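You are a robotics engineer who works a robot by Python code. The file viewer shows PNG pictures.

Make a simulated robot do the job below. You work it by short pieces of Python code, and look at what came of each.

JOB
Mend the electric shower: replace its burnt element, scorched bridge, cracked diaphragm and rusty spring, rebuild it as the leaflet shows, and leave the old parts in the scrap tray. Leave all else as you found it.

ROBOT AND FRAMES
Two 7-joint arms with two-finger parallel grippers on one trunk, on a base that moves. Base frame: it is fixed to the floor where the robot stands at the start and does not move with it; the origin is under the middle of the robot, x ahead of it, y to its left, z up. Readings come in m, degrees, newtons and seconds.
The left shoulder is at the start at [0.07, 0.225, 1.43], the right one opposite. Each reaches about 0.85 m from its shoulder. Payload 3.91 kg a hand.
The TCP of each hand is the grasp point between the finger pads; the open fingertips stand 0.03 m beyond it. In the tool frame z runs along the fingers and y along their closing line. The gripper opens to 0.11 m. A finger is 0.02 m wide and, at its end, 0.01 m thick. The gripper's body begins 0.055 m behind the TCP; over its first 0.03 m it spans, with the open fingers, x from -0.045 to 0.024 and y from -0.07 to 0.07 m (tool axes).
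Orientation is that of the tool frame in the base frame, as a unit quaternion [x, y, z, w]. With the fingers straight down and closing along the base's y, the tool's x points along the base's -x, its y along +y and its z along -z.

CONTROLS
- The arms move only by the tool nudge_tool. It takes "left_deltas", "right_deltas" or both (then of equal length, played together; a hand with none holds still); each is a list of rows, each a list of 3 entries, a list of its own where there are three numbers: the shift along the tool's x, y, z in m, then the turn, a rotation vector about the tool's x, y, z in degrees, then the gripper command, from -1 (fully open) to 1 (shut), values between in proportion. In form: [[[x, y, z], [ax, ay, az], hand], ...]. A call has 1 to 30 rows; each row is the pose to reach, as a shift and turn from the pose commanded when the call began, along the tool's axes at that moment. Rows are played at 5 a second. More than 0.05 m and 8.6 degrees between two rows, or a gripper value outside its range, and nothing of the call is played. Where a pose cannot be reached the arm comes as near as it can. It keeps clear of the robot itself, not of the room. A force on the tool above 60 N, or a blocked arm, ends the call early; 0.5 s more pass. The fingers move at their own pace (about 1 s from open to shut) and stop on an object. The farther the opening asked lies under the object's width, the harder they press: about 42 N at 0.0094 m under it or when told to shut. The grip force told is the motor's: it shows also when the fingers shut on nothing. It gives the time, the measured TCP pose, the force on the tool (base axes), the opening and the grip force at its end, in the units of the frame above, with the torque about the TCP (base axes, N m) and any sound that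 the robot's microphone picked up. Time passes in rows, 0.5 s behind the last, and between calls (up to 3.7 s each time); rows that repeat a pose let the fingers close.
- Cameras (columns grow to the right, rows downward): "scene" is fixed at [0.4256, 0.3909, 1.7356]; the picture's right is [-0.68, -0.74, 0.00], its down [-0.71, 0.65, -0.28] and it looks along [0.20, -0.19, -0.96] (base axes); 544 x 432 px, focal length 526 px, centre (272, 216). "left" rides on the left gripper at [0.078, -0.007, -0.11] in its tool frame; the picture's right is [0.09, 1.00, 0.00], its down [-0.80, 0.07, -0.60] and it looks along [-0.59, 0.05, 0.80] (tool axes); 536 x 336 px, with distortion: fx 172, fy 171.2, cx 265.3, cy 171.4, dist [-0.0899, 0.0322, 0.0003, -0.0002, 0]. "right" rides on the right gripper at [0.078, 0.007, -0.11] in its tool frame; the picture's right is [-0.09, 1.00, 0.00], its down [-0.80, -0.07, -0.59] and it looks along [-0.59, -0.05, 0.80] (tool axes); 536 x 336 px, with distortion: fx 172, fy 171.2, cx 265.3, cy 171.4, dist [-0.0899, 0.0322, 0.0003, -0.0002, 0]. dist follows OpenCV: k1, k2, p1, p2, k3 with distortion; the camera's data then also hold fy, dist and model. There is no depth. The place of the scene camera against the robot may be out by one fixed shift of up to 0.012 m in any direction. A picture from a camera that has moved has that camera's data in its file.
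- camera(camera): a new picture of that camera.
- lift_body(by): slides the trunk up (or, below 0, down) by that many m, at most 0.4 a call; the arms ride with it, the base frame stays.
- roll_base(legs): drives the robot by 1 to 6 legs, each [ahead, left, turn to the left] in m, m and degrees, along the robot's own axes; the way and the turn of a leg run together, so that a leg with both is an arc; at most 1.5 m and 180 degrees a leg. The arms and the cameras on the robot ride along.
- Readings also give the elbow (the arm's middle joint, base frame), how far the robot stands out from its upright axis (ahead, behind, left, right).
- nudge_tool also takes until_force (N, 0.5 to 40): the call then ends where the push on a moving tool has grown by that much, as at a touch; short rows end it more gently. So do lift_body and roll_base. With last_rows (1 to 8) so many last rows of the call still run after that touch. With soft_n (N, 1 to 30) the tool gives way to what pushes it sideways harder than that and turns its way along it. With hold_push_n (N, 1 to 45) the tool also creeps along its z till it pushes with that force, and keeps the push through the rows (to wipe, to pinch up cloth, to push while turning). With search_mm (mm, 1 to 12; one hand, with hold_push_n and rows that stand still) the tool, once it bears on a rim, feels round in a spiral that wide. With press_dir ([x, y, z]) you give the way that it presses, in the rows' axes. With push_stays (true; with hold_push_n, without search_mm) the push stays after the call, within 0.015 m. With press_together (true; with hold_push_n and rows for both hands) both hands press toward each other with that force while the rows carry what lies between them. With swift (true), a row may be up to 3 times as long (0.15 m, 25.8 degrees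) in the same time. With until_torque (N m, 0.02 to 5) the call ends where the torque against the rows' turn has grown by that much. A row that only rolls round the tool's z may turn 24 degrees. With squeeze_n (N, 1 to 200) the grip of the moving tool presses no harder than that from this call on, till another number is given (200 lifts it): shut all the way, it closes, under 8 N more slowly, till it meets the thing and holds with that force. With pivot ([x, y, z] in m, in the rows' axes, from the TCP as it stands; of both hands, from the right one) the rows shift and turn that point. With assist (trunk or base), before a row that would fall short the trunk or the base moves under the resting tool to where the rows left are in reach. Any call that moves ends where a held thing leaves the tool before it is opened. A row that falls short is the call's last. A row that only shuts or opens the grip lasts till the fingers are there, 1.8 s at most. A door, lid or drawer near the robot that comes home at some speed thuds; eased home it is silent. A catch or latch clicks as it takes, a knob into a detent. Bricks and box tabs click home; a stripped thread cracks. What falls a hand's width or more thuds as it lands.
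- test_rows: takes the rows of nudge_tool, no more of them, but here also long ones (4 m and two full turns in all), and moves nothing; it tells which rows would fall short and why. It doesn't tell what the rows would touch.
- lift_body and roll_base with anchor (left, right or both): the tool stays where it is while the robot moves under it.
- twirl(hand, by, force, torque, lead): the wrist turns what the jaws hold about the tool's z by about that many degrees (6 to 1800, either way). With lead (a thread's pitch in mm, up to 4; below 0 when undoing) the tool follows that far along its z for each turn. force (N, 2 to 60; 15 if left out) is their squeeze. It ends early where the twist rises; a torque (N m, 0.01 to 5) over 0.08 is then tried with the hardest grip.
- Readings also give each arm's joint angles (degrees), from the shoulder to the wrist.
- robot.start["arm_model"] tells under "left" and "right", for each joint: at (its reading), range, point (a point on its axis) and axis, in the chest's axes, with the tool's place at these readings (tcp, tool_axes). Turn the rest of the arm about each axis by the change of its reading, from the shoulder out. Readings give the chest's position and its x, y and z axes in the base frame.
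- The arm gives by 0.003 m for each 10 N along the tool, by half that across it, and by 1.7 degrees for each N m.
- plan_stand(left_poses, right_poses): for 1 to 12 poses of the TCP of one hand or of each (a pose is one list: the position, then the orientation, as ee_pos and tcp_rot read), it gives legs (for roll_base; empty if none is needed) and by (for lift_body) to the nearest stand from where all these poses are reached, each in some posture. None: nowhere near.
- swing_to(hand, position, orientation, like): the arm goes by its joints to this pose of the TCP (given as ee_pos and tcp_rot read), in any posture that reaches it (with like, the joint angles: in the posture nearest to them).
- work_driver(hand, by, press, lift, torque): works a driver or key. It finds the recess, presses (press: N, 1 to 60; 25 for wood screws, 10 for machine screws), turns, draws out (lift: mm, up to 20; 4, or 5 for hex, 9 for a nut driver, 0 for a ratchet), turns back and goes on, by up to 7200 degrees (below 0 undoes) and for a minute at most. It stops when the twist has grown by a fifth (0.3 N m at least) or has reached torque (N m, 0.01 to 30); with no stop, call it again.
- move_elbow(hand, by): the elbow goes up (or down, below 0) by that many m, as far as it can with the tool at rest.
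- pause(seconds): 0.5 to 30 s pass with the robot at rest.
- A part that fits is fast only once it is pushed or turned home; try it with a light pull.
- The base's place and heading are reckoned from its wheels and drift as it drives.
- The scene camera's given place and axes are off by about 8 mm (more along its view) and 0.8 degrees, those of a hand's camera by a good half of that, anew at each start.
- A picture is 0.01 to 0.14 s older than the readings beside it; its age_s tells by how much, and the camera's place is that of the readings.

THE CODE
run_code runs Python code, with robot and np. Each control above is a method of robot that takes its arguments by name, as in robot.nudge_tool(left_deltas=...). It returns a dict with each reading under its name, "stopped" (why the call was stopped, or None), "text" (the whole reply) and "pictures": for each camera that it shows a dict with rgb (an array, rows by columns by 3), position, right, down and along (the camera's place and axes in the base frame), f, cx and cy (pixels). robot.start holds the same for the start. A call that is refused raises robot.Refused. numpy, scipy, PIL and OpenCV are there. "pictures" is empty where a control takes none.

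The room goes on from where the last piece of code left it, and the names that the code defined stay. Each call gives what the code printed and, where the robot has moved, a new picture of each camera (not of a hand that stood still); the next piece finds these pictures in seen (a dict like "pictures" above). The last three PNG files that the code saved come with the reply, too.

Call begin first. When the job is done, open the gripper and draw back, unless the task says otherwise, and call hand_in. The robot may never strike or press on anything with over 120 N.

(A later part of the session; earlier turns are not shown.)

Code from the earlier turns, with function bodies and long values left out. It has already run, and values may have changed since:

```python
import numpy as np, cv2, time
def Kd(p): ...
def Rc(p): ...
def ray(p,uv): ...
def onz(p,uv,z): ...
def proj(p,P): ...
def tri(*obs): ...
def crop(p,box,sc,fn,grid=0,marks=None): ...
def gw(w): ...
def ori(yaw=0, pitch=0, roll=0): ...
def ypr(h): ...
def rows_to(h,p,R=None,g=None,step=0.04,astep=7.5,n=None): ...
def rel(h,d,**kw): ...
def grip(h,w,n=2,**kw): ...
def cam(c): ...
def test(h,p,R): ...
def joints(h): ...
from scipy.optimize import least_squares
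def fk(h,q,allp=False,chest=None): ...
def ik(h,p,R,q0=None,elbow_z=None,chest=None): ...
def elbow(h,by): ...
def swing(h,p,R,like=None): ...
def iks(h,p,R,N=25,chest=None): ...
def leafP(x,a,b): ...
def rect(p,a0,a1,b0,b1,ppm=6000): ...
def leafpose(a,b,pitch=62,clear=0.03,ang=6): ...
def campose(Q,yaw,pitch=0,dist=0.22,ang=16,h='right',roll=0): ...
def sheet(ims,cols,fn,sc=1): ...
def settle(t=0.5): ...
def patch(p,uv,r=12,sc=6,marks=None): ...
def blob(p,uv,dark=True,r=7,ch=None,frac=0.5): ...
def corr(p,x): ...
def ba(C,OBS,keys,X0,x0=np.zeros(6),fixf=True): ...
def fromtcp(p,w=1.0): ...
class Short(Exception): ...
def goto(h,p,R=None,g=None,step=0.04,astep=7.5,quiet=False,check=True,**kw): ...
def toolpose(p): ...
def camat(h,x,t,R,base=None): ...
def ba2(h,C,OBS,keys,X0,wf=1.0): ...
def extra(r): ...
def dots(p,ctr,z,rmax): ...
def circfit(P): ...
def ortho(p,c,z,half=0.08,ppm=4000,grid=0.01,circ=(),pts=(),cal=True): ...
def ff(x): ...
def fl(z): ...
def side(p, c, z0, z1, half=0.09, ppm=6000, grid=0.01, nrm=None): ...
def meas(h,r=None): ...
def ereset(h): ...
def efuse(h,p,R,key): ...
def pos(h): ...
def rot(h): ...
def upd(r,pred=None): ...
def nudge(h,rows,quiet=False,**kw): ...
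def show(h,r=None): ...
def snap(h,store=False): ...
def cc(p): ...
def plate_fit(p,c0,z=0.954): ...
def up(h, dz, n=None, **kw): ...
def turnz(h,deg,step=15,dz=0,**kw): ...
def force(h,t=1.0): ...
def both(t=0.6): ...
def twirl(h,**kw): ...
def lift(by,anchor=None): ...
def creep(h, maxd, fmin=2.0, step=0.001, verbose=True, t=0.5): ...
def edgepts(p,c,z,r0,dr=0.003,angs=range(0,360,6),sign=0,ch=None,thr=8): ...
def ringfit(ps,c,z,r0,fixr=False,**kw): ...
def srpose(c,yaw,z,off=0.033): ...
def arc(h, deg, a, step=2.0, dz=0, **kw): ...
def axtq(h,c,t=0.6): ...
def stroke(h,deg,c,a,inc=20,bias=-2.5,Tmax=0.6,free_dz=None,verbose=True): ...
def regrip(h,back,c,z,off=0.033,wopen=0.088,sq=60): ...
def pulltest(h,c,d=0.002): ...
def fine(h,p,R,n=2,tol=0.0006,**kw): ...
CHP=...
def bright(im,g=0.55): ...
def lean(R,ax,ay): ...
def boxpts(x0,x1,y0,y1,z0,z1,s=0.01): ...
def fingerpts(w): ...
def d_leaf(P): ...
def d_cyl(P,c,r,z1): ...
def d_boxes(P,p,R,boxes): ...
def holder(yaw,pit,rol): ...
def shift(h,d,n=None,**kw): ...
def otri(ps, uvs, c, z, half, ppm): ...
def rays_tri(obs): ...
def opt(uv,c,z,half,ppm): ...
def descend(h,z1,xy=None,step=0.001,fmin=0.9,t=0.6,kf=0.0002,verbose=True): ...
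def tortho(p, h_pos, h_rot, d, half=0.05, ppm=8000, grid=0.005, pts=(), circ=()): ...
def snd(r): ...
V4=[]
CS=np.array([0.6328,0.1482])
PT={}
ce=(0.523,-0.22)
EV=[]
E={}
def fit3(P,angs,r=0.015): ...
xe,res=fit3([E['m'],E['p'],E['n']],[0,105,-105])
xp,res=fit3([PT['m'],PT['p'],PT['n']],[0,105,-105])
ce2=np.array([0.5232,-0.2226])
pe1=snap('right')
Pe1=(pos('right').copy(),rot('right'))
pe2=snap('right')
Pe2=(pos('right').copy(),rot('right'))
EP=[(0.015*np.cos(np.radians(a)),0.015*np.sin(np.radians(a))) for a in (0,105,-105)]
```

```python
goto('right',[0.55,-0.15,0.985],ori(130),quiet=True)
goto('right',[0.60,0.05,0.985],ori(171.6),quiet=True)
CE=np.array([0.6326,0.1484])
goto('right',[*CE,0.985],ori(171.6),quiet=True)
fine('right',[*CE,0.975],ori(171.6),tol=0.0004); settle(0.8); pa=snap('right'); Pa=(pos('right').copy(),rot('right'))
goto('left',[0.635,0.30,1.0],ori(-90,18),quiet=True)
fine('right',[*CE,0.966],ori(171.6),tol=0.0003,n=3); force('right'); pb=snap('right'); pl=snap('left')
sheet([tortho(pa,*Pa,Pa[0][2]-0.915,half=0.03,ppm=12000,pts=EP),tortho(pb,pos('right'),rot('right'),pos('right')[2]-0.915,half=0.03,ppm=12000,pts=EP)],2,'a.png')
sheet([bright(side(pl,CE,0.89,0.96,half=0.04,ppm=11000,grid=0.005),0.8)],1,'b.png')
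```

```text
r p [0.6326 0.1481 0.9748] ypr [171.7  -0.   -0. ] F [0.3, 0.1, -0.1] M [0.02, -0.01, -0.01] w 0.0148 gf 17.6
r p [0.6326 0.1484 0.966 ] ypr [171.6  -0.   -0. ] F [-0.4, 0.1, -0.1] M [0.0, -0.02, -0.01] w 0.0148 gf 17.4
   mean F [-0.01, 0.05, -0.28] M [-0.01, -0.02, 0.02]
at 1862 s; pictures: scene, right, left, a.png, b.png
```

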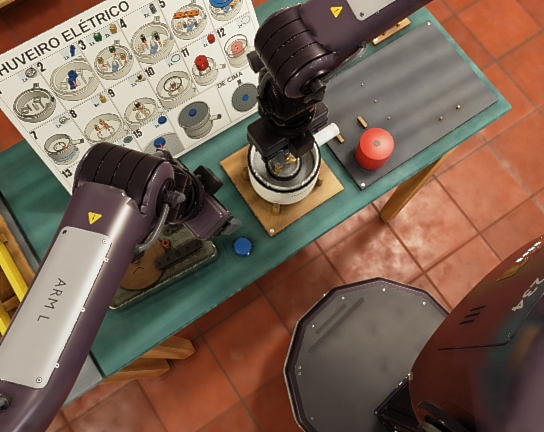

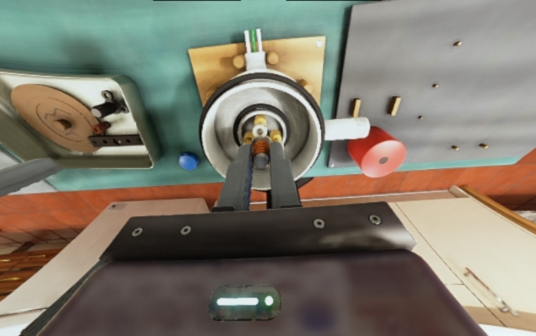

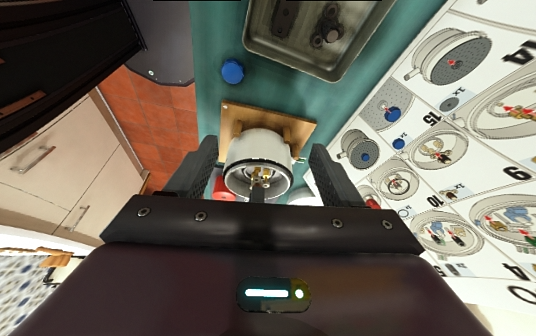

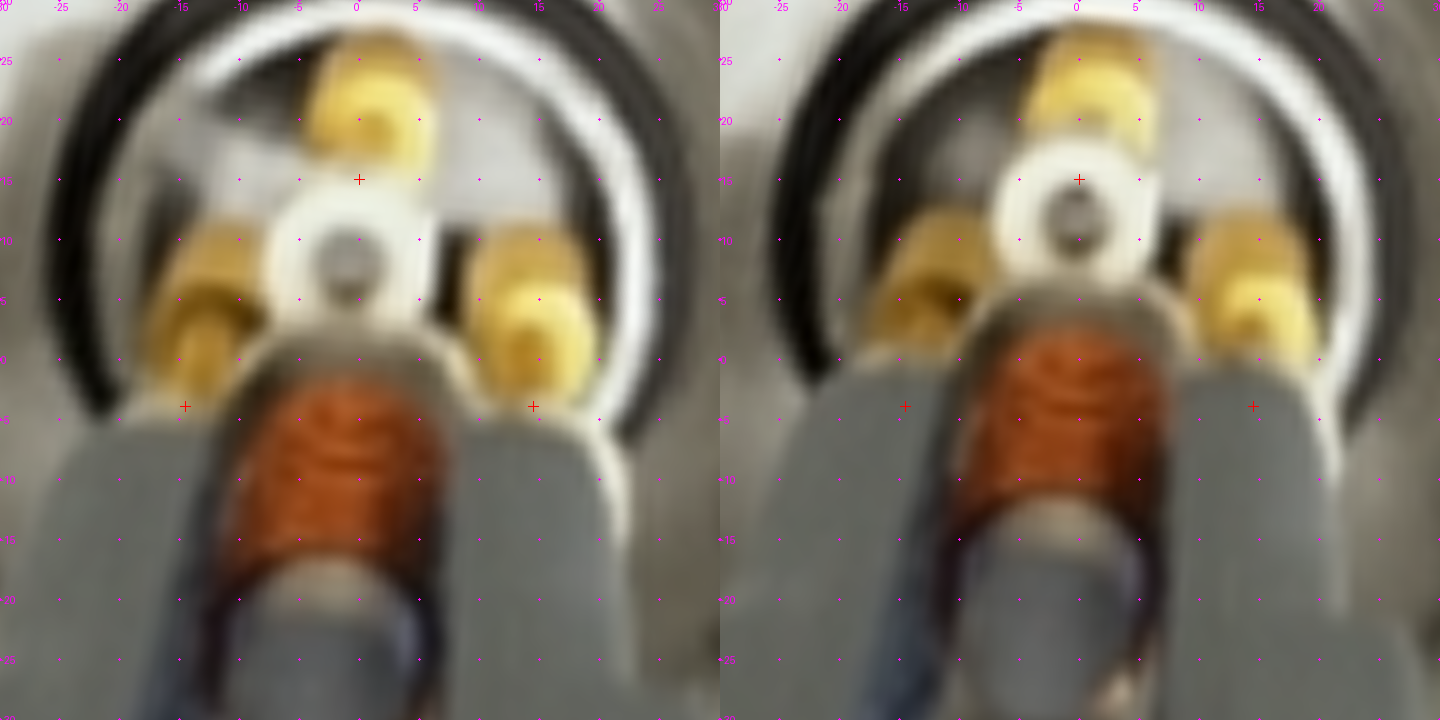

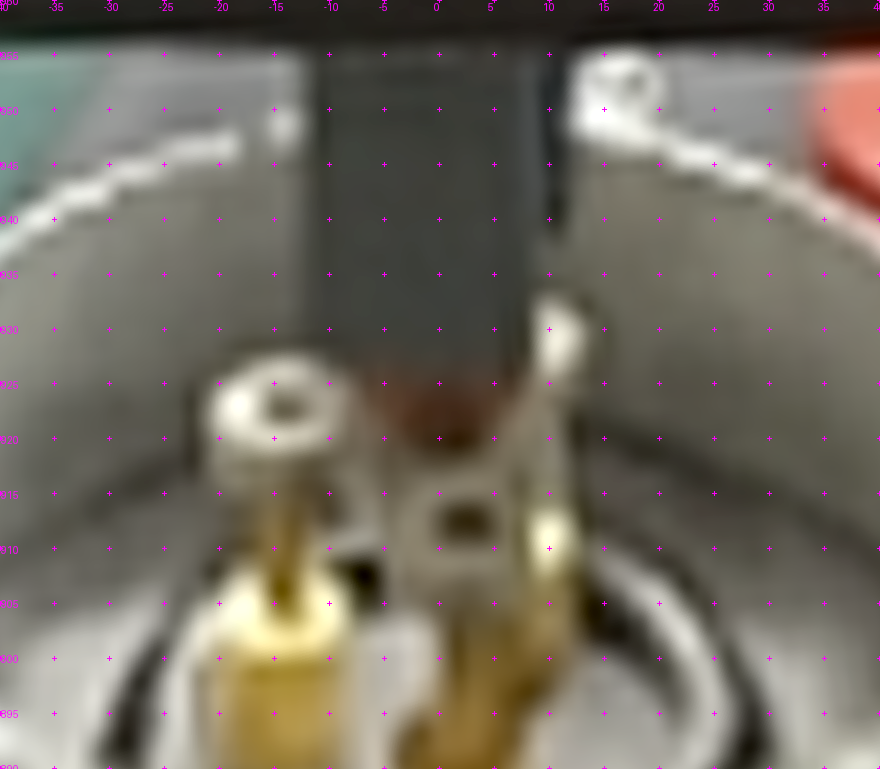

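```python
print(descend('right',0.948,xy=CE,step=0.001,fmin=1.2))
pb=snap('right'); pl=snap('left')
sheet([tortho(pb,pos('right'),rot('right'),pos('right')[2]-0.915,half=0.035,ppm=11000,pts=EP),bright(side(pl,CE,0.88,0.95,half=0.035,ppm=11000,grid=0.005),0.8)],2,'a.png')
```

```text
[0.6326 0.1486 0.9648] [-0.05 -0.12  0.02] [-0.04, -0.02, 0.01]
   [0.6327 0.1482 0.9634] [ 0.1  -0.27  0.08] [0.03, 0.01, -0.03]
   [0.6328 0.148  0.9623] [ 0.06  0.41 -0.1 ] [-0.04, 0.0, -0.01]
   [0.6326 0.1481 0.9614] [0.21 0.23 0.17] [0.02, -0.04, 0.02]
   [0.6325 0.1481 0.9605] [0.03 0.14 0.1 ] [0.0, -0.02, -0.01]
   [0.6326 0.1485 0.9592] [-0.24 -0.2  -0.29] [0.01, -0.04, 0.03]
   [0.6326 0.1485 0.9582] [ 0.13  0.14 -0.35] [-0.02, 0.0, -0.01]
   [0.6327 0.1484 0.9577] [ 0.24 -0.09  0.02] [0.02, 0.01, 0.04]
   [0.6327 0.1484 0.9569] [-0.14  0.19  0.34] [0.05, 0.02, 0.01]
   [0.6325 0.1482 0.9559] [-0.27  0.36  0.43] [-0.03, -0.02, 0.02]
   [0.6324 0.1481 0.9549] [0.95 0.66 0.48] [0.02, -0.03, 0.02]
   [0.6326 0.1481 0.9539] [0.09 0.21 0.12] [0.01, -0.01, 0.02]
   [0.6328 0.148  0.953 ] [ 0.06  0.07 -0.33] [0.02, 0.04, 0.02]
   [0.6328 0.1482 0.9519] [-0.1  -0.16  0.83] [-0.02, -0.03, 0.0]
   [0.6328 0.1483 0.951 ] [ 0.28 -1.63  2.05] [-0.07, -0.03, -0.04]
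   check [ 0.24 -1.63  2.32]
True
at 1881 s; pictures: scene, right, a.png
```

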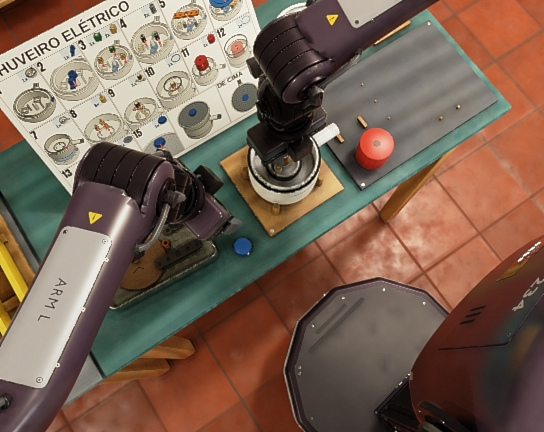

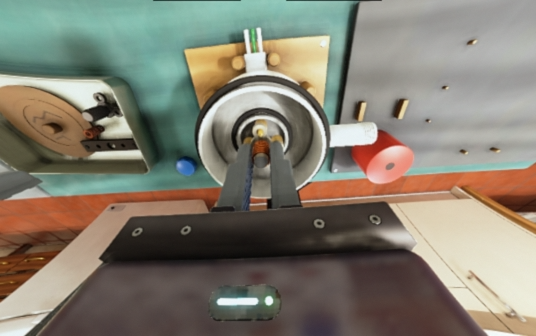

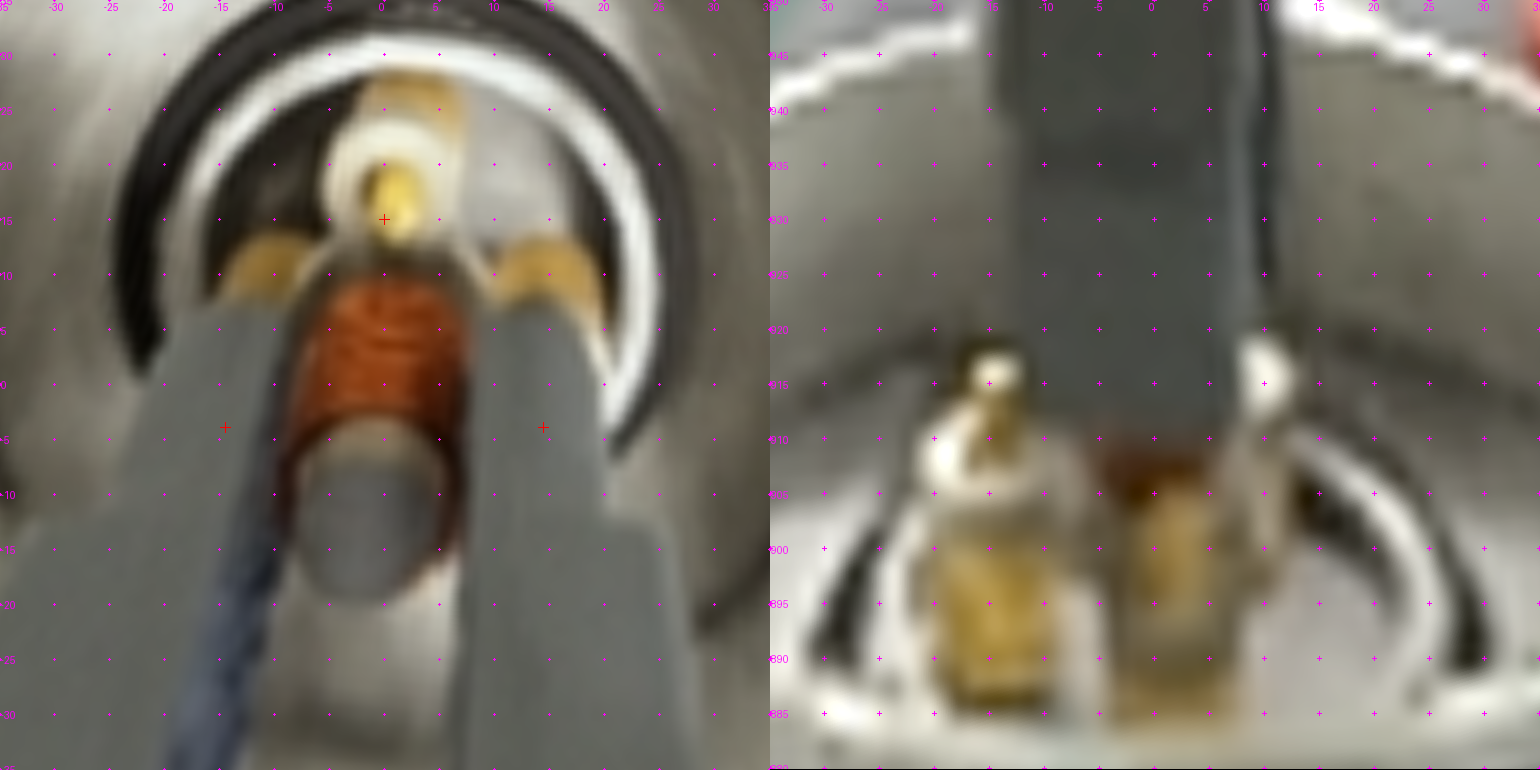

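```python
for i in range(3):
    r=shift('right',[0,-0.0002,-0.0006],n=1,quiet=True); r=settle(0.6); F=np.array(r['right_mean force']); print(pos('right'),F)
    if F[2]>5: break
up('right',0.0015,quiet=True)
grip('right',0.026,n=3); ereset('right')
up('right',0.025,quiet=True)
goto('left',[0.63,0.33,0.98],ori(-90,30),quiet=True)
V5=[]
for yaw in (230,172.4,120,82.4):
    goto('right',[0.6328,0.1482,0.978],ori(yaw),g=gw(0.08),quiet=True); settle(0.8); V5.append(snap('right')); print(joints('right'))
sheet([bright(ortho(p,CS,0.910,half=0.04,ppm=8000),1.0) for p in V5],2,'a.png')
c=ringfit(V5,CS,0.9225,0.0557,dr=0.0025,sign=-1); print(c)
```

```text
[0.6328 0.1482 0.9507] [ 1.33 -0.88  4.59]
[0.6328 0.148  0.9501] [ 2.01 -0.99  4.13]
[0.6328 0.1479 0.9497] [-0.38 -0.44  6.64]
r p [0.6329 0.148  0.9513] ypr [171.3  -0.2  -0.1] F [-0.2, -0.9, 0.3] M [-0.02, 0.0, 0.02] w 0.0261 gf 0.0
[101.5, 12.7, -121.2, 95.0, -60.7, 8.6, -58.9]
[94.1, 16.3, -112.2, 93.7, -68.7, 2.7, -5.3]
[91.4, 17.1, -108.8, 92.8, -71.4, 0.3, 45.6]
[93.3, 17.0, -110.2, 93.9, -70.5, 1.5, 84.2]
   ring [0.6338 0.1489 0.0557] 54 inl 45
   ring [0.6331 0.1485 0.0557] 54 inl 45
   ring [0.6323 0.1483 0.0559] 55 inl 46
   ring [0.6321 0.1487 0.0557] 55 inl 51
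[0.6328 0.1486 0.0558]
at 1899 s; pictures: scene, right, left, a.png
```

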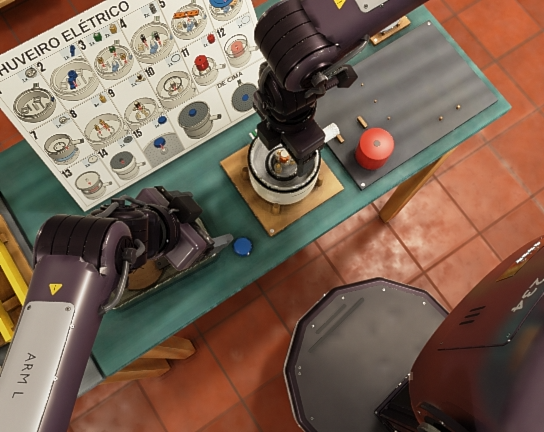

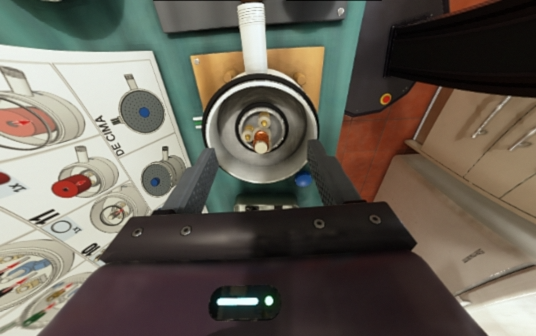

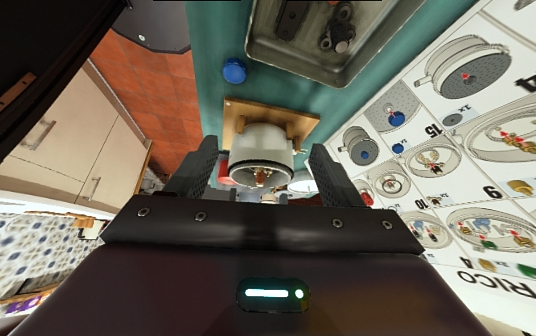

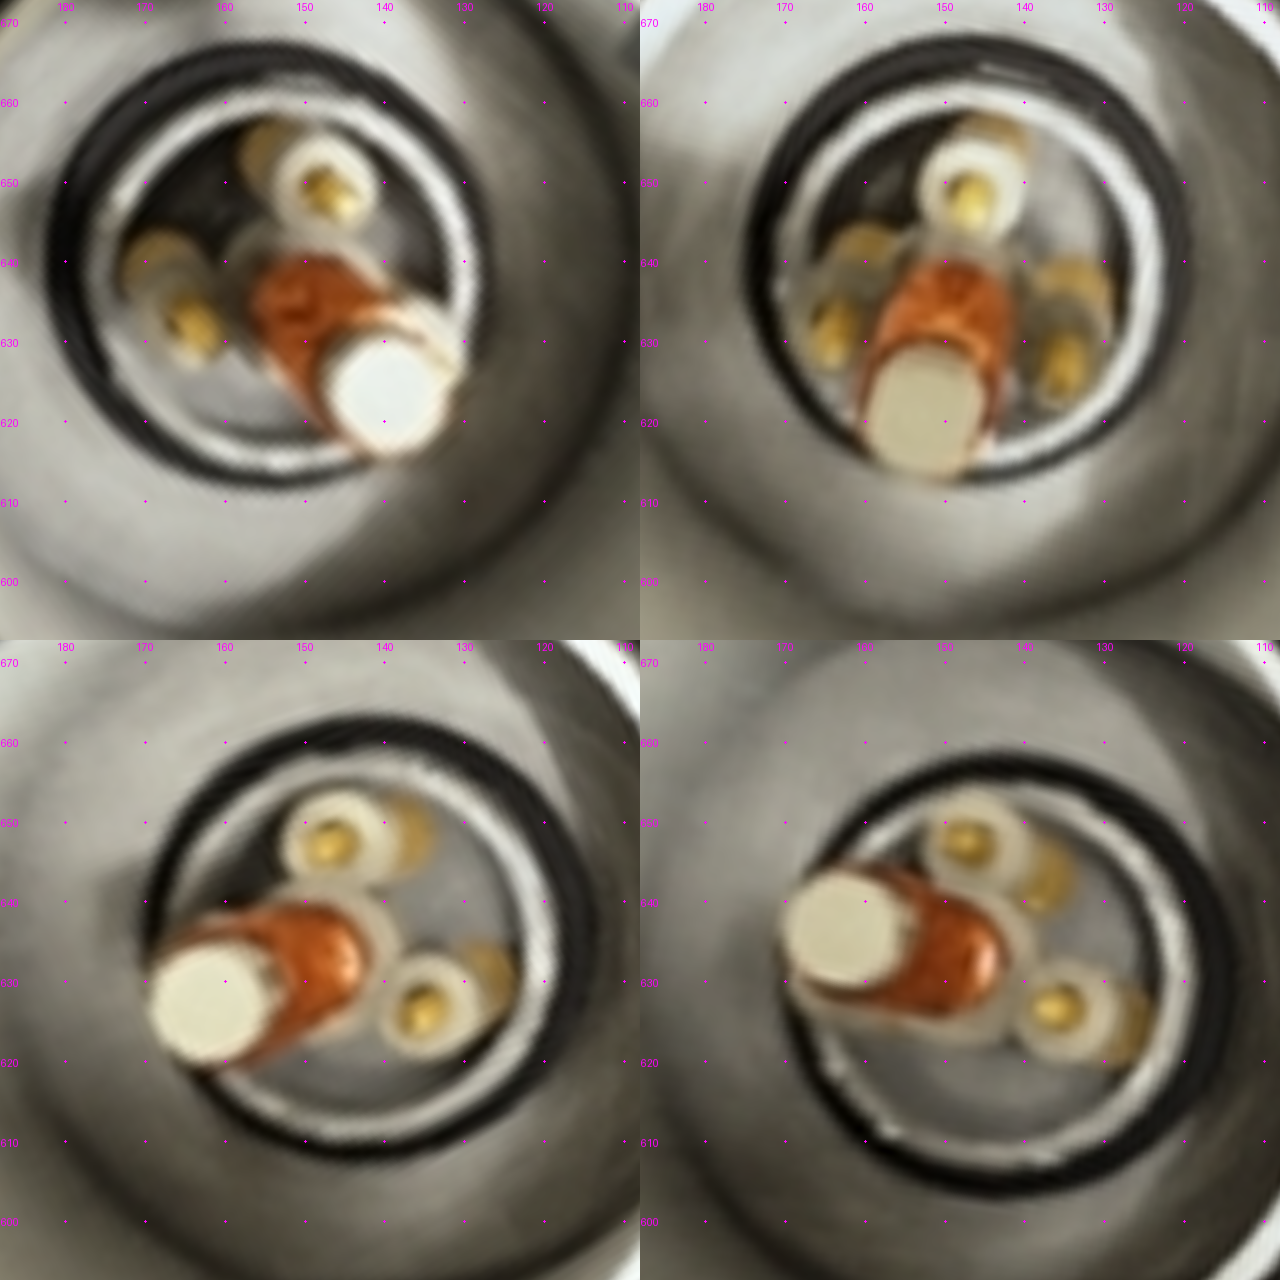

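```python
CS=np.array([0.6328,0.1484])
print(CHP[0])
cc_=np.array([0.5513,-0.0006]); CHV=[]
goto('right',[0.57,0.03,0.985],ori(110),quiet=True)
for yaw in (110,220,171):
    goto('right',[*cc_,0.955],ori(yaw),g=gw(0.08),quiet=True); settle(0.8); CHV.append(snap('right'))
sheet([ortho(p,cc_,0.876,half=0.05,ppm=6000,circ=[(*cc_,0.0295)]) for p in CHV],3,'a.png')
for z in (0.874,0.877,0.880): print(z); ringfit(CHV,cc_,z,0.006,dr=0.003)
```

```text
[ 0.5513 -0.0006  0.8901]
0.874
   ring [0.5517 0.0023 0.0059] 60 inl 54
   ring [ 0.5492 -0.001   0.0061] 60 inl 60
   ring [0.5492 0.0006 0.0058] 60 inl 60
0.877
   ring [0.5521 0.0016 0.0057] 60 inl 60
   ring [ 0.5502 -0.0003  0.006 ] 60 inl 60
   ring [0.5505 0.0002 0.0057] 60 inl 60
0.88
   ring [0.5524 0.0003 0.0056] 60 inl 60
   ring [0.5512 0.0004 0.0059] 60 inl 60
   ring [ 0.5517 -0.0002  0.0056] 60 inl 60
at 1909 s; pictures: scene, right, a.png
```

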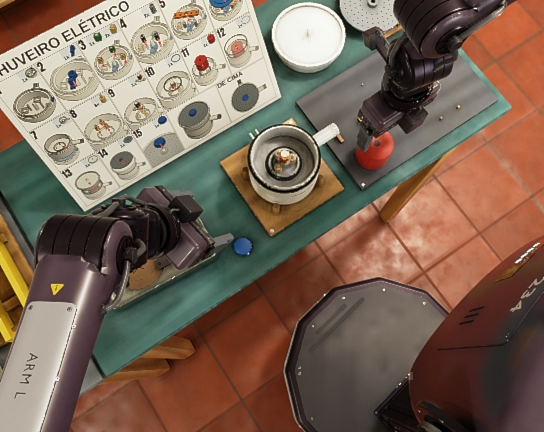

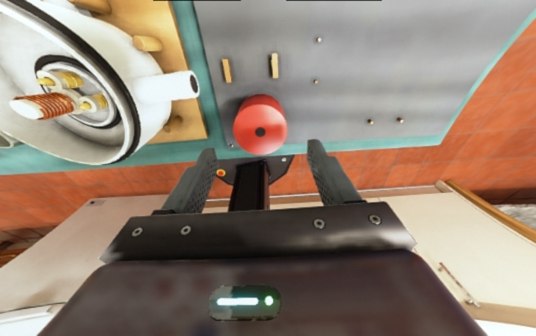

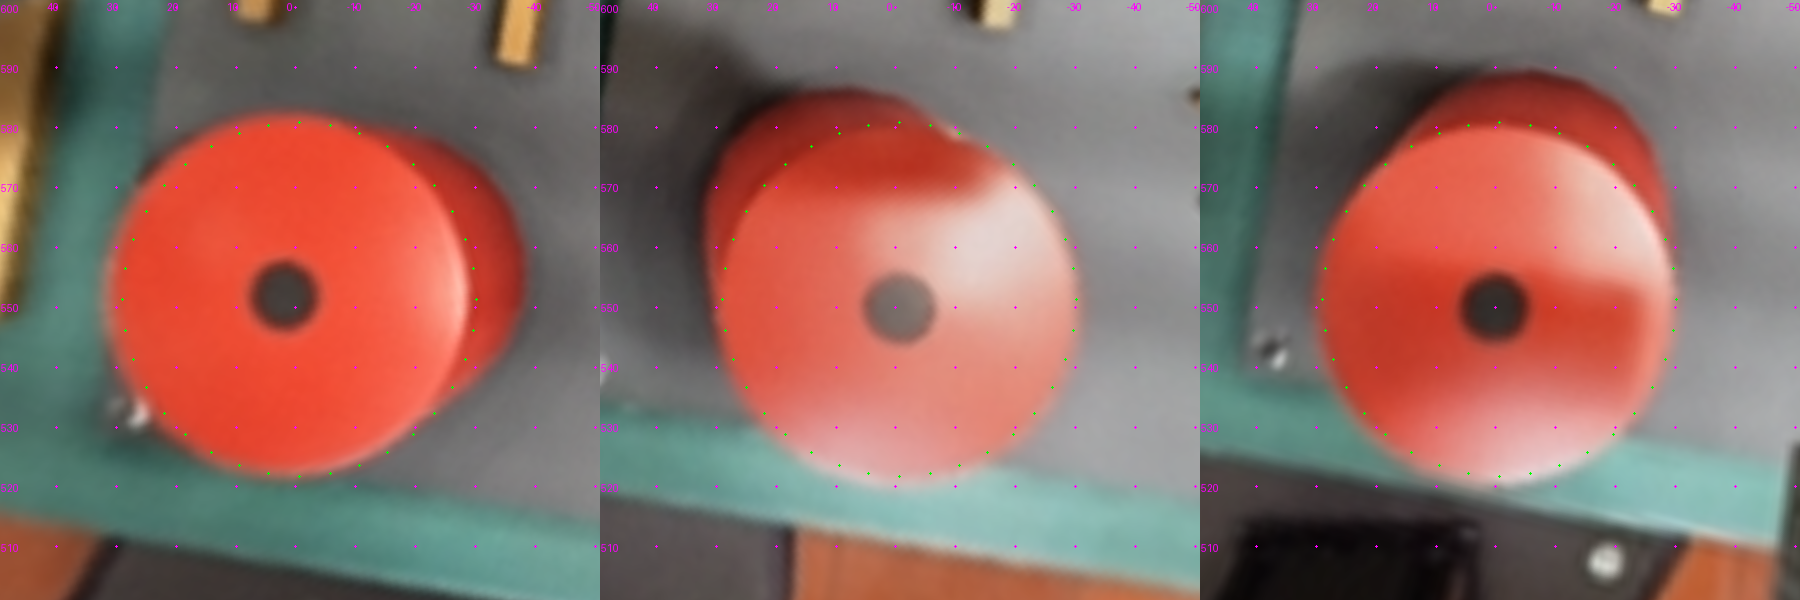

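```python
cc2=np.array([0.5518,0.0001])
fine('right',[*cc2,0.92],ori(171)); fine('right',[*cc2,0.894],ori(171),tol=0.0004); force('right',0.6)
grip('right',0.0,n=5,squeeze_n=35); force('right')
up('right',0.006,quiet=True); force('right')
up('right',0.06,quiet=True); settle(0.8)
p=snap('right'); P=pos('right'); R=rot('right')
sheet([tortho(p,P,R,0.014,half=0.045,ppm=9000,circ=[(0,0,0.0295),(0,0,0.0058)])],1,'a.png')
lift(0.06,'both')
```

```text
r p [0.5521 0.0002 0.92  ] ypr [171.  -0.  -0.] F [0.4, 0.2, -0.2] M [0.0, 0.01, -0.03] w 0.0797 gf 0.0
r p [0.5519 0.0002 0.8938] ypr [171.  -0.  -0.] F [0.5, 0.1, 0.5] M [-0.02, 0.0, -0.02] w 0.0797 gf 0.1
   mean F [0.1, 0.2, -0.11] M [-0.02, -0.05, 0.0]
r p [0.5521 0.0002 0.8939] ypr [171.  -0.  -0.] F [1.1, -1.2, 2.4] M [0.03, -0.04, -0.02] w 0.059 gf 32.7
   mean F [0.51, -0.38, 1.81] M [0.03, -0.06, 0.01]
   mean F [0.01, 0.12, -0.2] M [-0.01, 0.03, 0.02]
l p [0.6299 0.3271 0.9824] ypr [-90.  30.   0.] F [-0.4, 0.0, 0.0] M [-0.04, 0.02, 0.01] w 0.0805 gf 0.0
r p [0.5523 0.0009 0.9604] ypr [171.1   0.1   0. ] F [-0.6, 0.3, 0.3] M [0.02, -0.03, -0.02] w 0.059 gf 33.4
[-0.885, 0.055]
at 1924 s; pictures: scene, right, a.png
```

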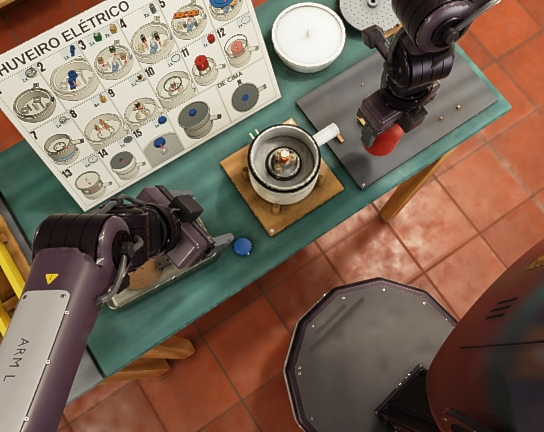

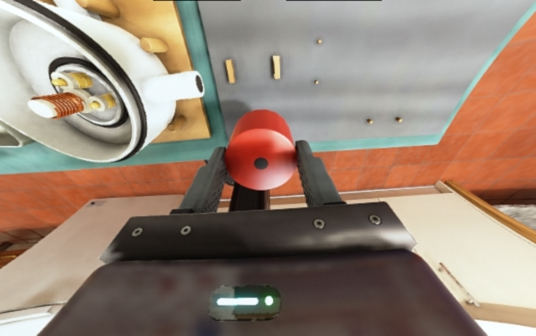

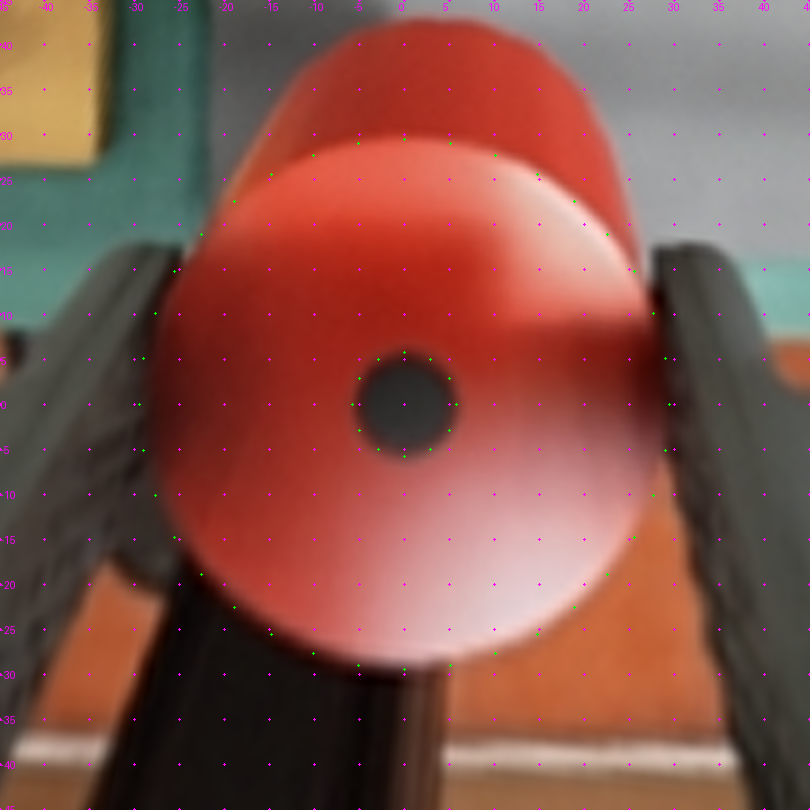

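```python
goto('right',[0.5523,0.001,1.015],ori(171),quiet=True)
goto('right',[*CS,1.015],ori(235),quiet=True)
goto('right',[*CS,1.012],ori(315),quiet=True); print(joints('right'))
fine('right',[*CS,1.005],ori(315),tol=0.0004)
goto('left',[0.635,0.345,1.0],ori(-90,35),quiet=True); settle(0.6); pl=snap('left')
sheet([bright(side(pl,CS,0.88,1.0,half=0.07,ppm=7000,grid=0.005),0.8)],1,'b.png')
```

```text
[104.8, 6.9, -132.7, 94.7, -48.5, 11.2, -138.5]
r p [0.6329 0.1487 1.0051] ypr [-44.9   0.   -0. ] F [-0.3, 0.0, -0.8] M [-0.01, -0.01, 0.04] w 0.059 gf 34.0
at 1934 s; pictures: scene, right, left, b.png
```

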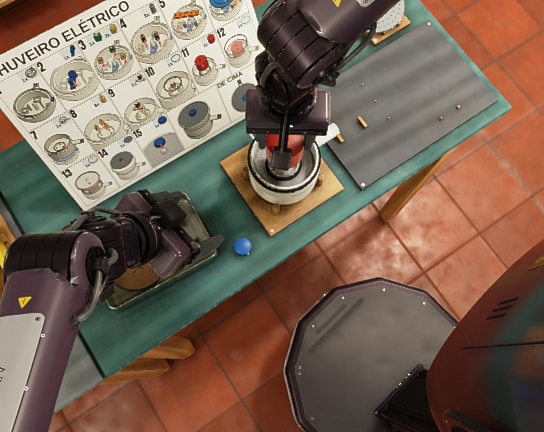

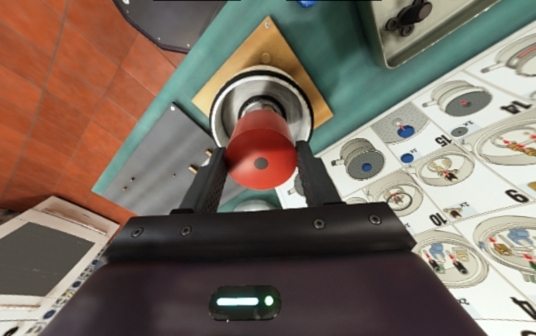

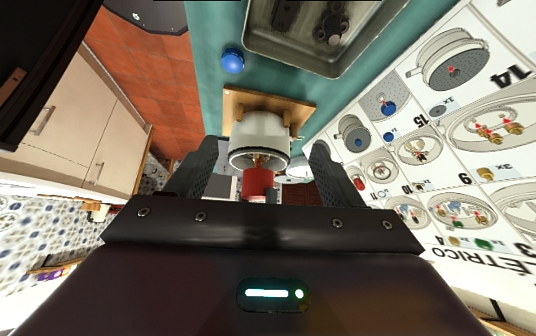

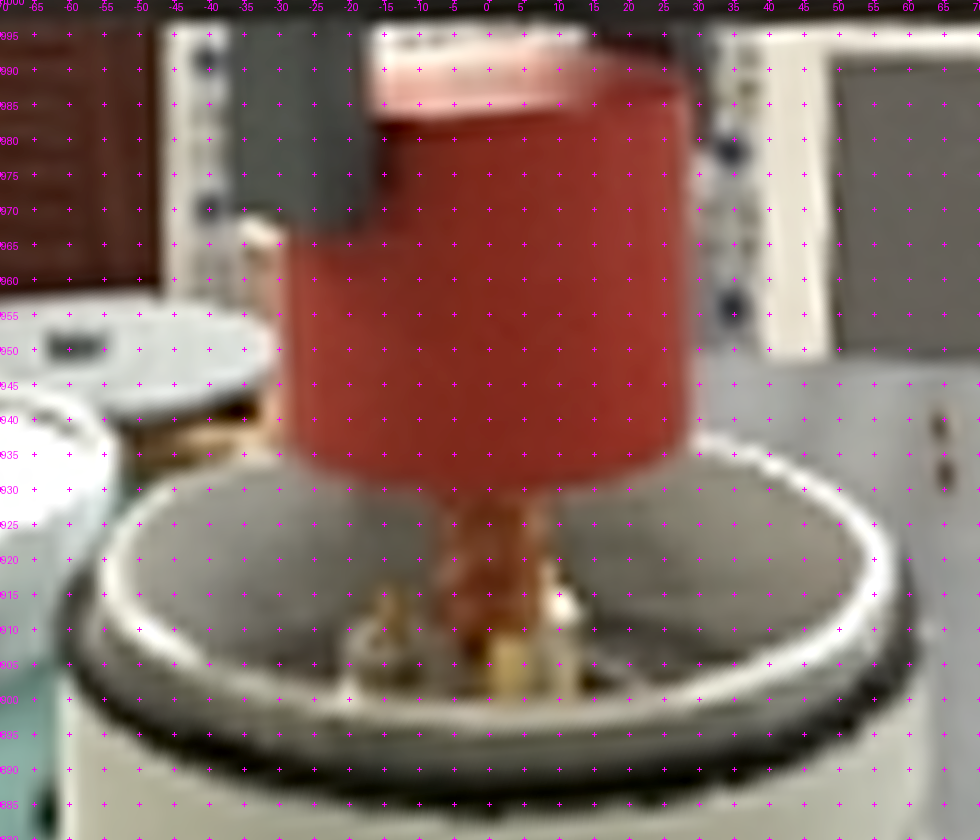

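```python
CC=CS+[-0.0003,0]
fine('right',[*CC,0.99],ori(315),n=1)
print(descend('right',0.970,xy=CC,step=0.004,fmin=1.0))
print(descend('right',0.954,xy=CC,step=0.001,fmin=1.5))
pl=snap('left')
sheet([bright(side(pl,CS,0.87,0.99,half=0.07,ppm=7000,grid=0.005),0.8)],1,'b.png')
```

```text
r p [0.6323 0.1483 0.9899] ypr [-45.   0.  -0.] F [0.4, 1.0, -0.3] M [0.04, -0.01, 0.01] w 0.059 gf 32.7
   [0.6326 0.1478 0.9859] [ 0.07 -0.26 -0.4 ] [0.0, 0.01, -0.02]
   [0.6325 0.1481 0.9817] [ 0.13 -0.35 -0.57] [0.0, -0.01, -0.01]
   [0.6323 0.1481 0.9777] [-0.21  0.2  -0.15] [-0.01, 0.01, 0.0]
   [0.6327 0.1482 0.9737] [ 0.08 -0.24 -0.13] [0.01, -0.01, 0.02]
   [0.6327 0.1483 0.9701] [-0.28 -0.3  -0.47] [0.0, 0.0, -0.01]
False
   [0.6327 0.1483 0.9691] [ 0.09 -0.24 -0.2 ] [0.0, 0.03, 0.02]
   [0.6328 0.1485 0.968 ] [0.24 0.06 0.07] [-0.01, 0.03, -0.01]
   [0.6328 0.1485 0.9671] [-0.28 -0.3  -0.53] [0.01, 0.0, -0.03]
   [0.6327 0.1483 0.9658] [-0.05 -0.13 -0.37] [0.04, -0.02, -0.01]
   [0.6326 0.1483 0.9649] [ 0.06  0.37 -0.44] [0.03, 0.01, -0.01]
   [0.6325 0.1485 0.9641] [0.41 0.08 0.1 ] [0.01, -0.04, -0.01]
   [0.6328 0.1484 0.9632] [-0.01  0.22 -0.32] [0.04, -0.05, 0.01]
   [0.6326 0.1481 0.9622] [-0.32  0.95 -0.94] [-0.03, 0.01, 0.01]
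   [0.6327 0.1485 0.9613] [-0.74 -0.27  1.45] [-0.15, -0.11, -0.01]
   [0.6326 0.1485 0.9605] [-0.24  0.45  4.17] [-0.17, -0.07, 0.01]
   check [-0.63  0.2   4.09]
True
at 1954 s; pictures: scene, right, b.png
```

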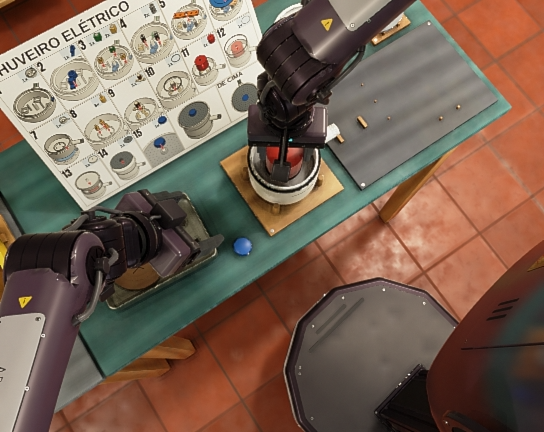

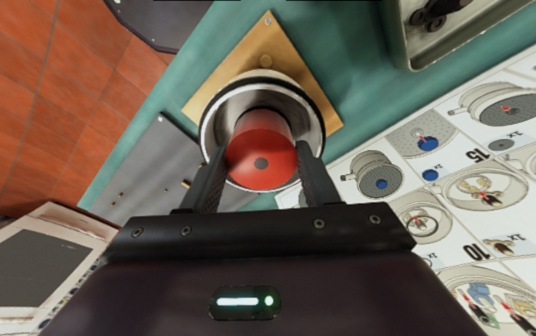

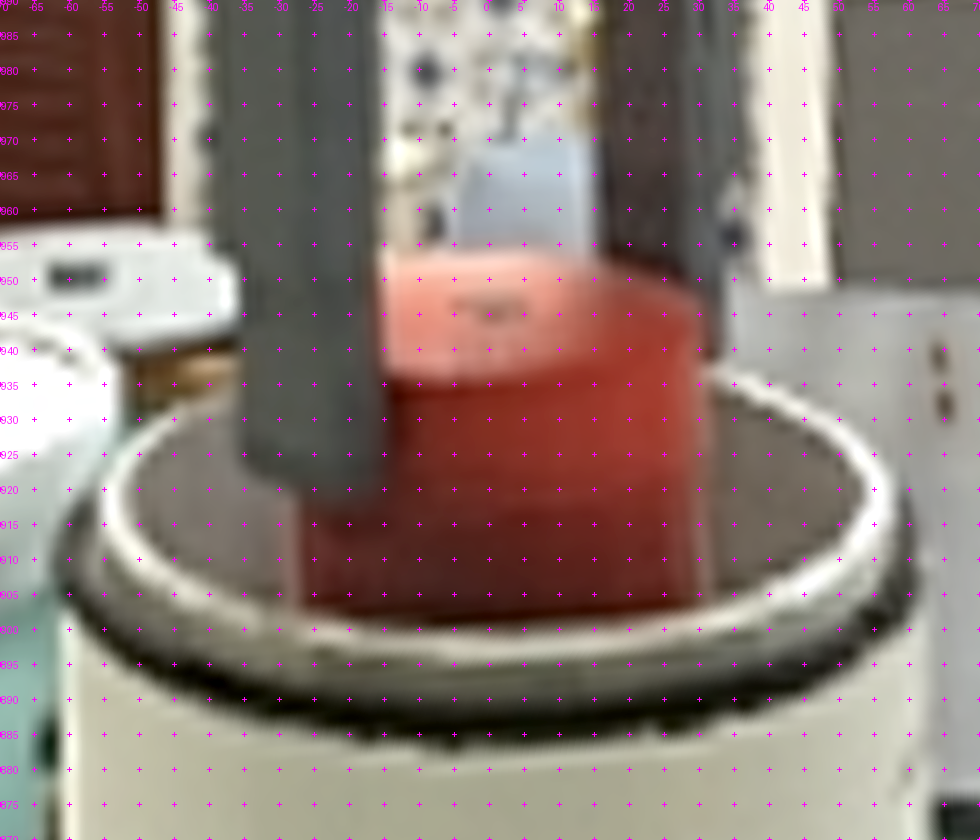

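```python
d,log=stroke('right',-280,CC,[0,0,0],inc=20,bias=3.0,Tmax=0.3)
print(d,pos('right'),joints('right'))
for i in range(3):
    up('right',0.001,quiet=True); T,F=axtq('right',CC); print(pos('right'))
    if F[2]<-2.5: break
```

```text
yaw -45.2 z 0.9620 F [-0.46  0.36  4.14] M [-0.14 -0.07  0.03] Taxis 0.03 w 0.059
   yaw -65.2 z 0.9625 F [-0.46 -0.5   1.88] M [ 0.02 -0.01  0.02] Taxis 0.02 w 0.059
   yaw -85.2 z 0.9614 F [0.08 2.25 2.  ] M [ 0.03 -0.08  0.04] Taxis 0.04 w 0.059
   yaw -105.1 z 0.9611 F [0.59 1.94 4.62] M [-0.03 -0.04  0.04] Taxis 0.04 w 0.059
   yaw -125.1 z 0.9611 F [1.03 1.53 1.88] M [0.03 0.   0.04] Taxis 0.04 w 0.059
   yaw -145.1 z 0.9616 F [-0.12  1.58  4.74] M [-0.05  0.01  0.06] Taxis 0.06 w 0.059
   yaw -165.1 z 0.9615 F [0.81 0.55 5.29] M [-0.07  0.1   0.04] Taxis 0.04 w 0.059
   yaw 174.9 z 0.9614 F [-0.3  -0.04  2.66] M [-0.1   0.12  0.02] Taxis 0.02 w 0.059
   yaw 155.0 z 0.9619 F [ 0.92  0.93 -1.3 ] M [0.08 0.03 0.  ] Taxis -0.00 w 0.059
   yaw 134.9 z 0.9617 F [-0.91 -0.63  1.92] M [-0.07  0.14 -0.02] Taxis -0.02 w 0.059
   yaw 115.0 z 0.9616 F [-1.28 -1.04  1.89] M [0.13 0.22 0.04] Taxis 0.04 w 0.059
   yaw 95.0 z 0.9605 F [0.63 2.88 1.88] M [0.17 0.15 0.01] Taxis 0.01 w 0.059
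   yaw 75.1 z 0.9604 F [0.78 1.79 2.44] M [0.1  0.15 0.04] Taxis 0.04 w 0.059
   yaw 55.0 z 0.9602 F [-1.43  0.75  4.72] M [0.04 0.09 0.01] Taxis 0.01 w 0.059
   yaw 34.9 z 0.9602 F [-0.74  0.5  -0.83] M [0.13 0.16 0.05] Taxis 0.05 w 0.059
-280 [0.6335 0.1498 0.9604] [75.8, 16.3, -102.1, 83.0, -72.4, -11.8, 121.7]
   yaw 34.9 z 0.9601 F [-0.03  0.98 -3.59] M [0.14 0.05 0.08] Taxis 0.08 w 0.059
[0.6331 0.1497 0.9609]
at 1983 s; pictures: scene, right
```

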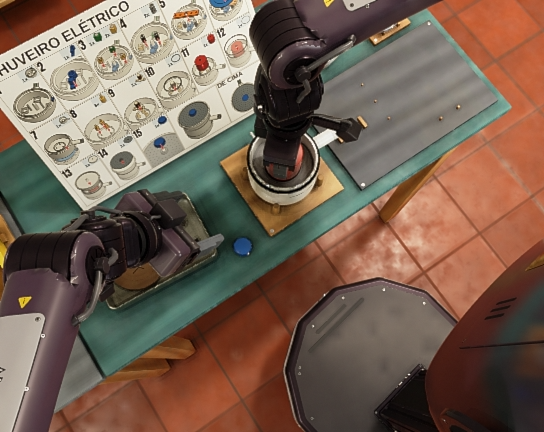

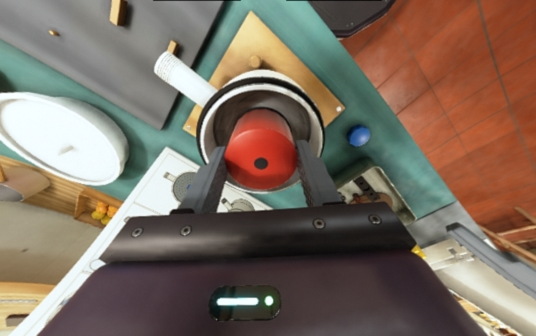

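```python
up('right',-0.001,quiet=True)
def regrip0(h,back,c,z,wopen,sq):
    grip(h,wopen,n=3,quiet=True); ereset(h); y0=ypr(h)[0]
    turnz(h,back,step=15,quiet=True)
    fine(h,[*c,z],ori(y0+back),n=2,tol=0.0005)
    grip(h,0.0,n=4,squeeze_n=sq); print(joints(h))
regrip0('right',280,CS+[0,0.0002],0.9595,0.072,35)
d,log=stroke('right',-280,CS,[0,0,0],inc=20,bias=1.5,Tmax=0.2)
print(d,pos('right'),joints('right'))
```

```text
r p [0.6328 0.1484 0.9594] ypr [-45.2   0.1  -0. ] F [0.4, -0.1, -0.5] M [0.02, 0.01, 0.02] w 0.0717 gf 0.1
r p [0.6327 0.1483 0.9594] ypr [-45.2   0.   -0. ] F [0.0, 0.0, 0.2] M [-0.07, 0.09, 0.05] w 0.0585 gf 32.8
[96.6, 5.6, -133.5, 88.1, -47.2, 7.9, -141.9]
   yaw -45.2 z 0.9596 F [-0.25  0.69 -0.35] M [-0.1   0.08  0.01] Taxis 0.01 w 0.0585
   yaw -65.2 z 0.9594 F [-0.78  0.8   2.11] M [-0.14  0.16 -0.04] Taxis -0.04 w 0.0585
   yaw -85.2 z 0.9593 F [-0.22  1.95  0.09] M [0.11 0.03 0.06] Taxis 0.06 w 0.0585
   yaw -105.2 z 0.9591 F [-0.27  1.19  2.32] M [-0.05  0.08 -0.03] Taxis -0.03 w 0.0585
   yaw -125.2 z 0.9589 F [1.5  0.7  1.97] M [ 0.07 -0.02  0.02] Taxis 0.02 w 0.0585
   yaw -145.3 z 0.9587 F [-1.42 -0.06  1.88] M [ 0.05  0.11 -0.01] Taxis -0.01 w 0.0585
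   yaw -165.3 z 0.9587 F [-0.34  1.37 -0.39] M [0.17 0.1  0.06] Taxis 0.06 w 0.0585
   yaw 174.8 z 0.9590 F [0.4  2.11 1.58] M [ 0.02 -0.02  0.  ] Taxis 0.00 w 0.0585
   yaw 154.7 z 0.9588 F [0.17 1.44 1.74] M [ 0.07 -0.07  0.02] Taxis 0.02 w 0.0585
   yaw 134.8 z 0.9575 F [-0.16  0.53  2.3 ] M [ 0.01 -0.03 -0.02] Taxis -0.02 w 0.0585
   yaw 114.8 z 0.9576 F [-0.97  2.26  0.1 ] M [0.09 0.01 0.03] Taxis 0.03 w 0.0585
   yaw 94.8 z 0.9580 F [ 0.13  1.72 -0.01] M [ 0.06 -0.03 -0.01] Taxis -0.01 w 0.0585
   yaw 74.8 z 0.9578 F [0.5  1.2  2.03] M [-0.02 -0.04  0.01] Taxis 0.01 w 0.0585
   yaw 54.9 z 0.9578 F [0.37 0.69 0.17] M [0.04 0.02 0.03] Taxis 0.03 w 0.0585
   yaw 34.9 z 0.9578 F [-0.32  0.74  0.07] M [0.12 0.02 0.04] Taxis 0.04 w 0.0585
-280 [0.634  0.1493 0.9577] [74.3, 16.5, -100.6, 82.5, -73.0, -13.7, 120.6]
at 2021 s; pictures: scene
```

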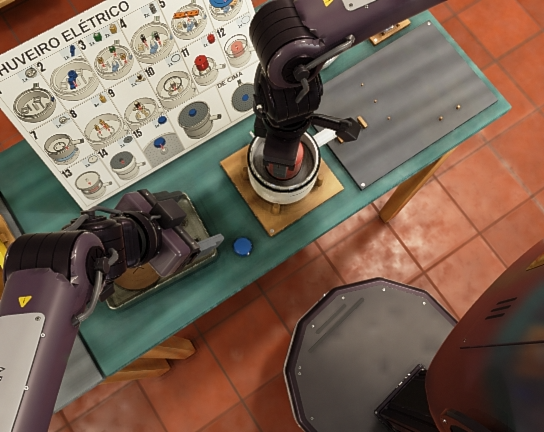

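```python
regrip0('right',240,CS+[0.0003,0.0006],0.9575,0.072,35)
d,log=stroke('right',-240,CS,[0,0,0],inc=12,bias=1.5,Tmax=0.17)
print(d,pos('right'),joints('right'))
```

```text
r p [0.6335 0.1489 0.9574] ypr [-85.1  -0.   -0.1] F [-0.3, 0.1, -0.8] M [0.02, -0.01, 0.01] w 0.0726 gf 0.1
r p [0.6338 0.149  0.9575] ypr [-85.1  -0.1  -0.1] F [-0.1, 0.6, 2.2] M [0.03, -0.05, 0.03] w 0.0578 gf 32.7
[96.2, 7.5, -130.3, 88.6, -50.4, 6.9, -103.4]
   yaw -85.1 z 0.9576 F [0.47 1.34 1.9 ] M [ 0.07 -0.05 -0.03] Taxis -0.03 w 0.0578
   yaw -97.2 z 0.9586 F [-0.78  0.13  0.43] M [ 0.   -0.01  0.02] Taxis 0.02 w 0.0578
   yaw -109.2 z 0.9576 F [0.52 1.11 1.61] M [ 0.03 -0.03  0.03] Taxis 0.03 w 0.0578
   yaw -121.2 z 0.9576 F [0.91 1.19 1.96] M [0.03 0.   0.  ] Taxis -0.00 w 0.0578
   yaw -133.2 z 0.9575 F [1.12 2.26 2.49] M [ 0.05 -0.04  0.04] Taxis 0.04 w 0.0578
   yaw -145.2 z 0.9574 F [1.06 2.01 2.32] M [ 0.05 -0.04  0.02] Taxis 0.02 w 0.0578
   yaw -157.2 z 0.9573 F [0.9  0.99 2.06] M [ 0.03 -0.07  0.02] Taxis 0.02 w 0.0578
   yaw -169.2 z 0.9572 F [0.35 1.61 0.05] M [ 0.05 -0.07 -0.03] Taxis -0.03 w 0.0578
   yaw 178.7 z 0.9581 F [0.01 0.45 0.01] M [0.11 0.04 0.08] Taxis 0.08 w 0.0578
   yaw 166.7 z 0.9583 F [-0.03  0.76  0.06] M [0.09 0.01 0.07] Taxis 0.07 w 0.0578
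   yaw 154.7 z 0.9568 F [ 0.13  0.97 -0.13] M [ 0.06 -0.04  0.04] Taxis 0.04 w 0.0578
   yaw 142.8 z 0.9568 F [0.46 1.69 1.81] M [ 0.04 -0.01  0.03] Taxis 0.03 w 0.0578
   yaw 130.8 z 0.9568 F [ 0.88  1.49 -0.14] M [ 0.07 -0.04  0.12] Taxis 0.12 w 0.0578
   yaw 118.9 z 0.9576 F [0.83 0.8  2.24] M [ 0.04 -0.04  0.25] Taxis 0.25 w 0.0578
-156 [0.6335 0.1499 0.957 ] [75.9, 16.8, -101.2, 83.7, -73.1, -12.1, 37.2]
at 2051 s; pictures: scene, right
```

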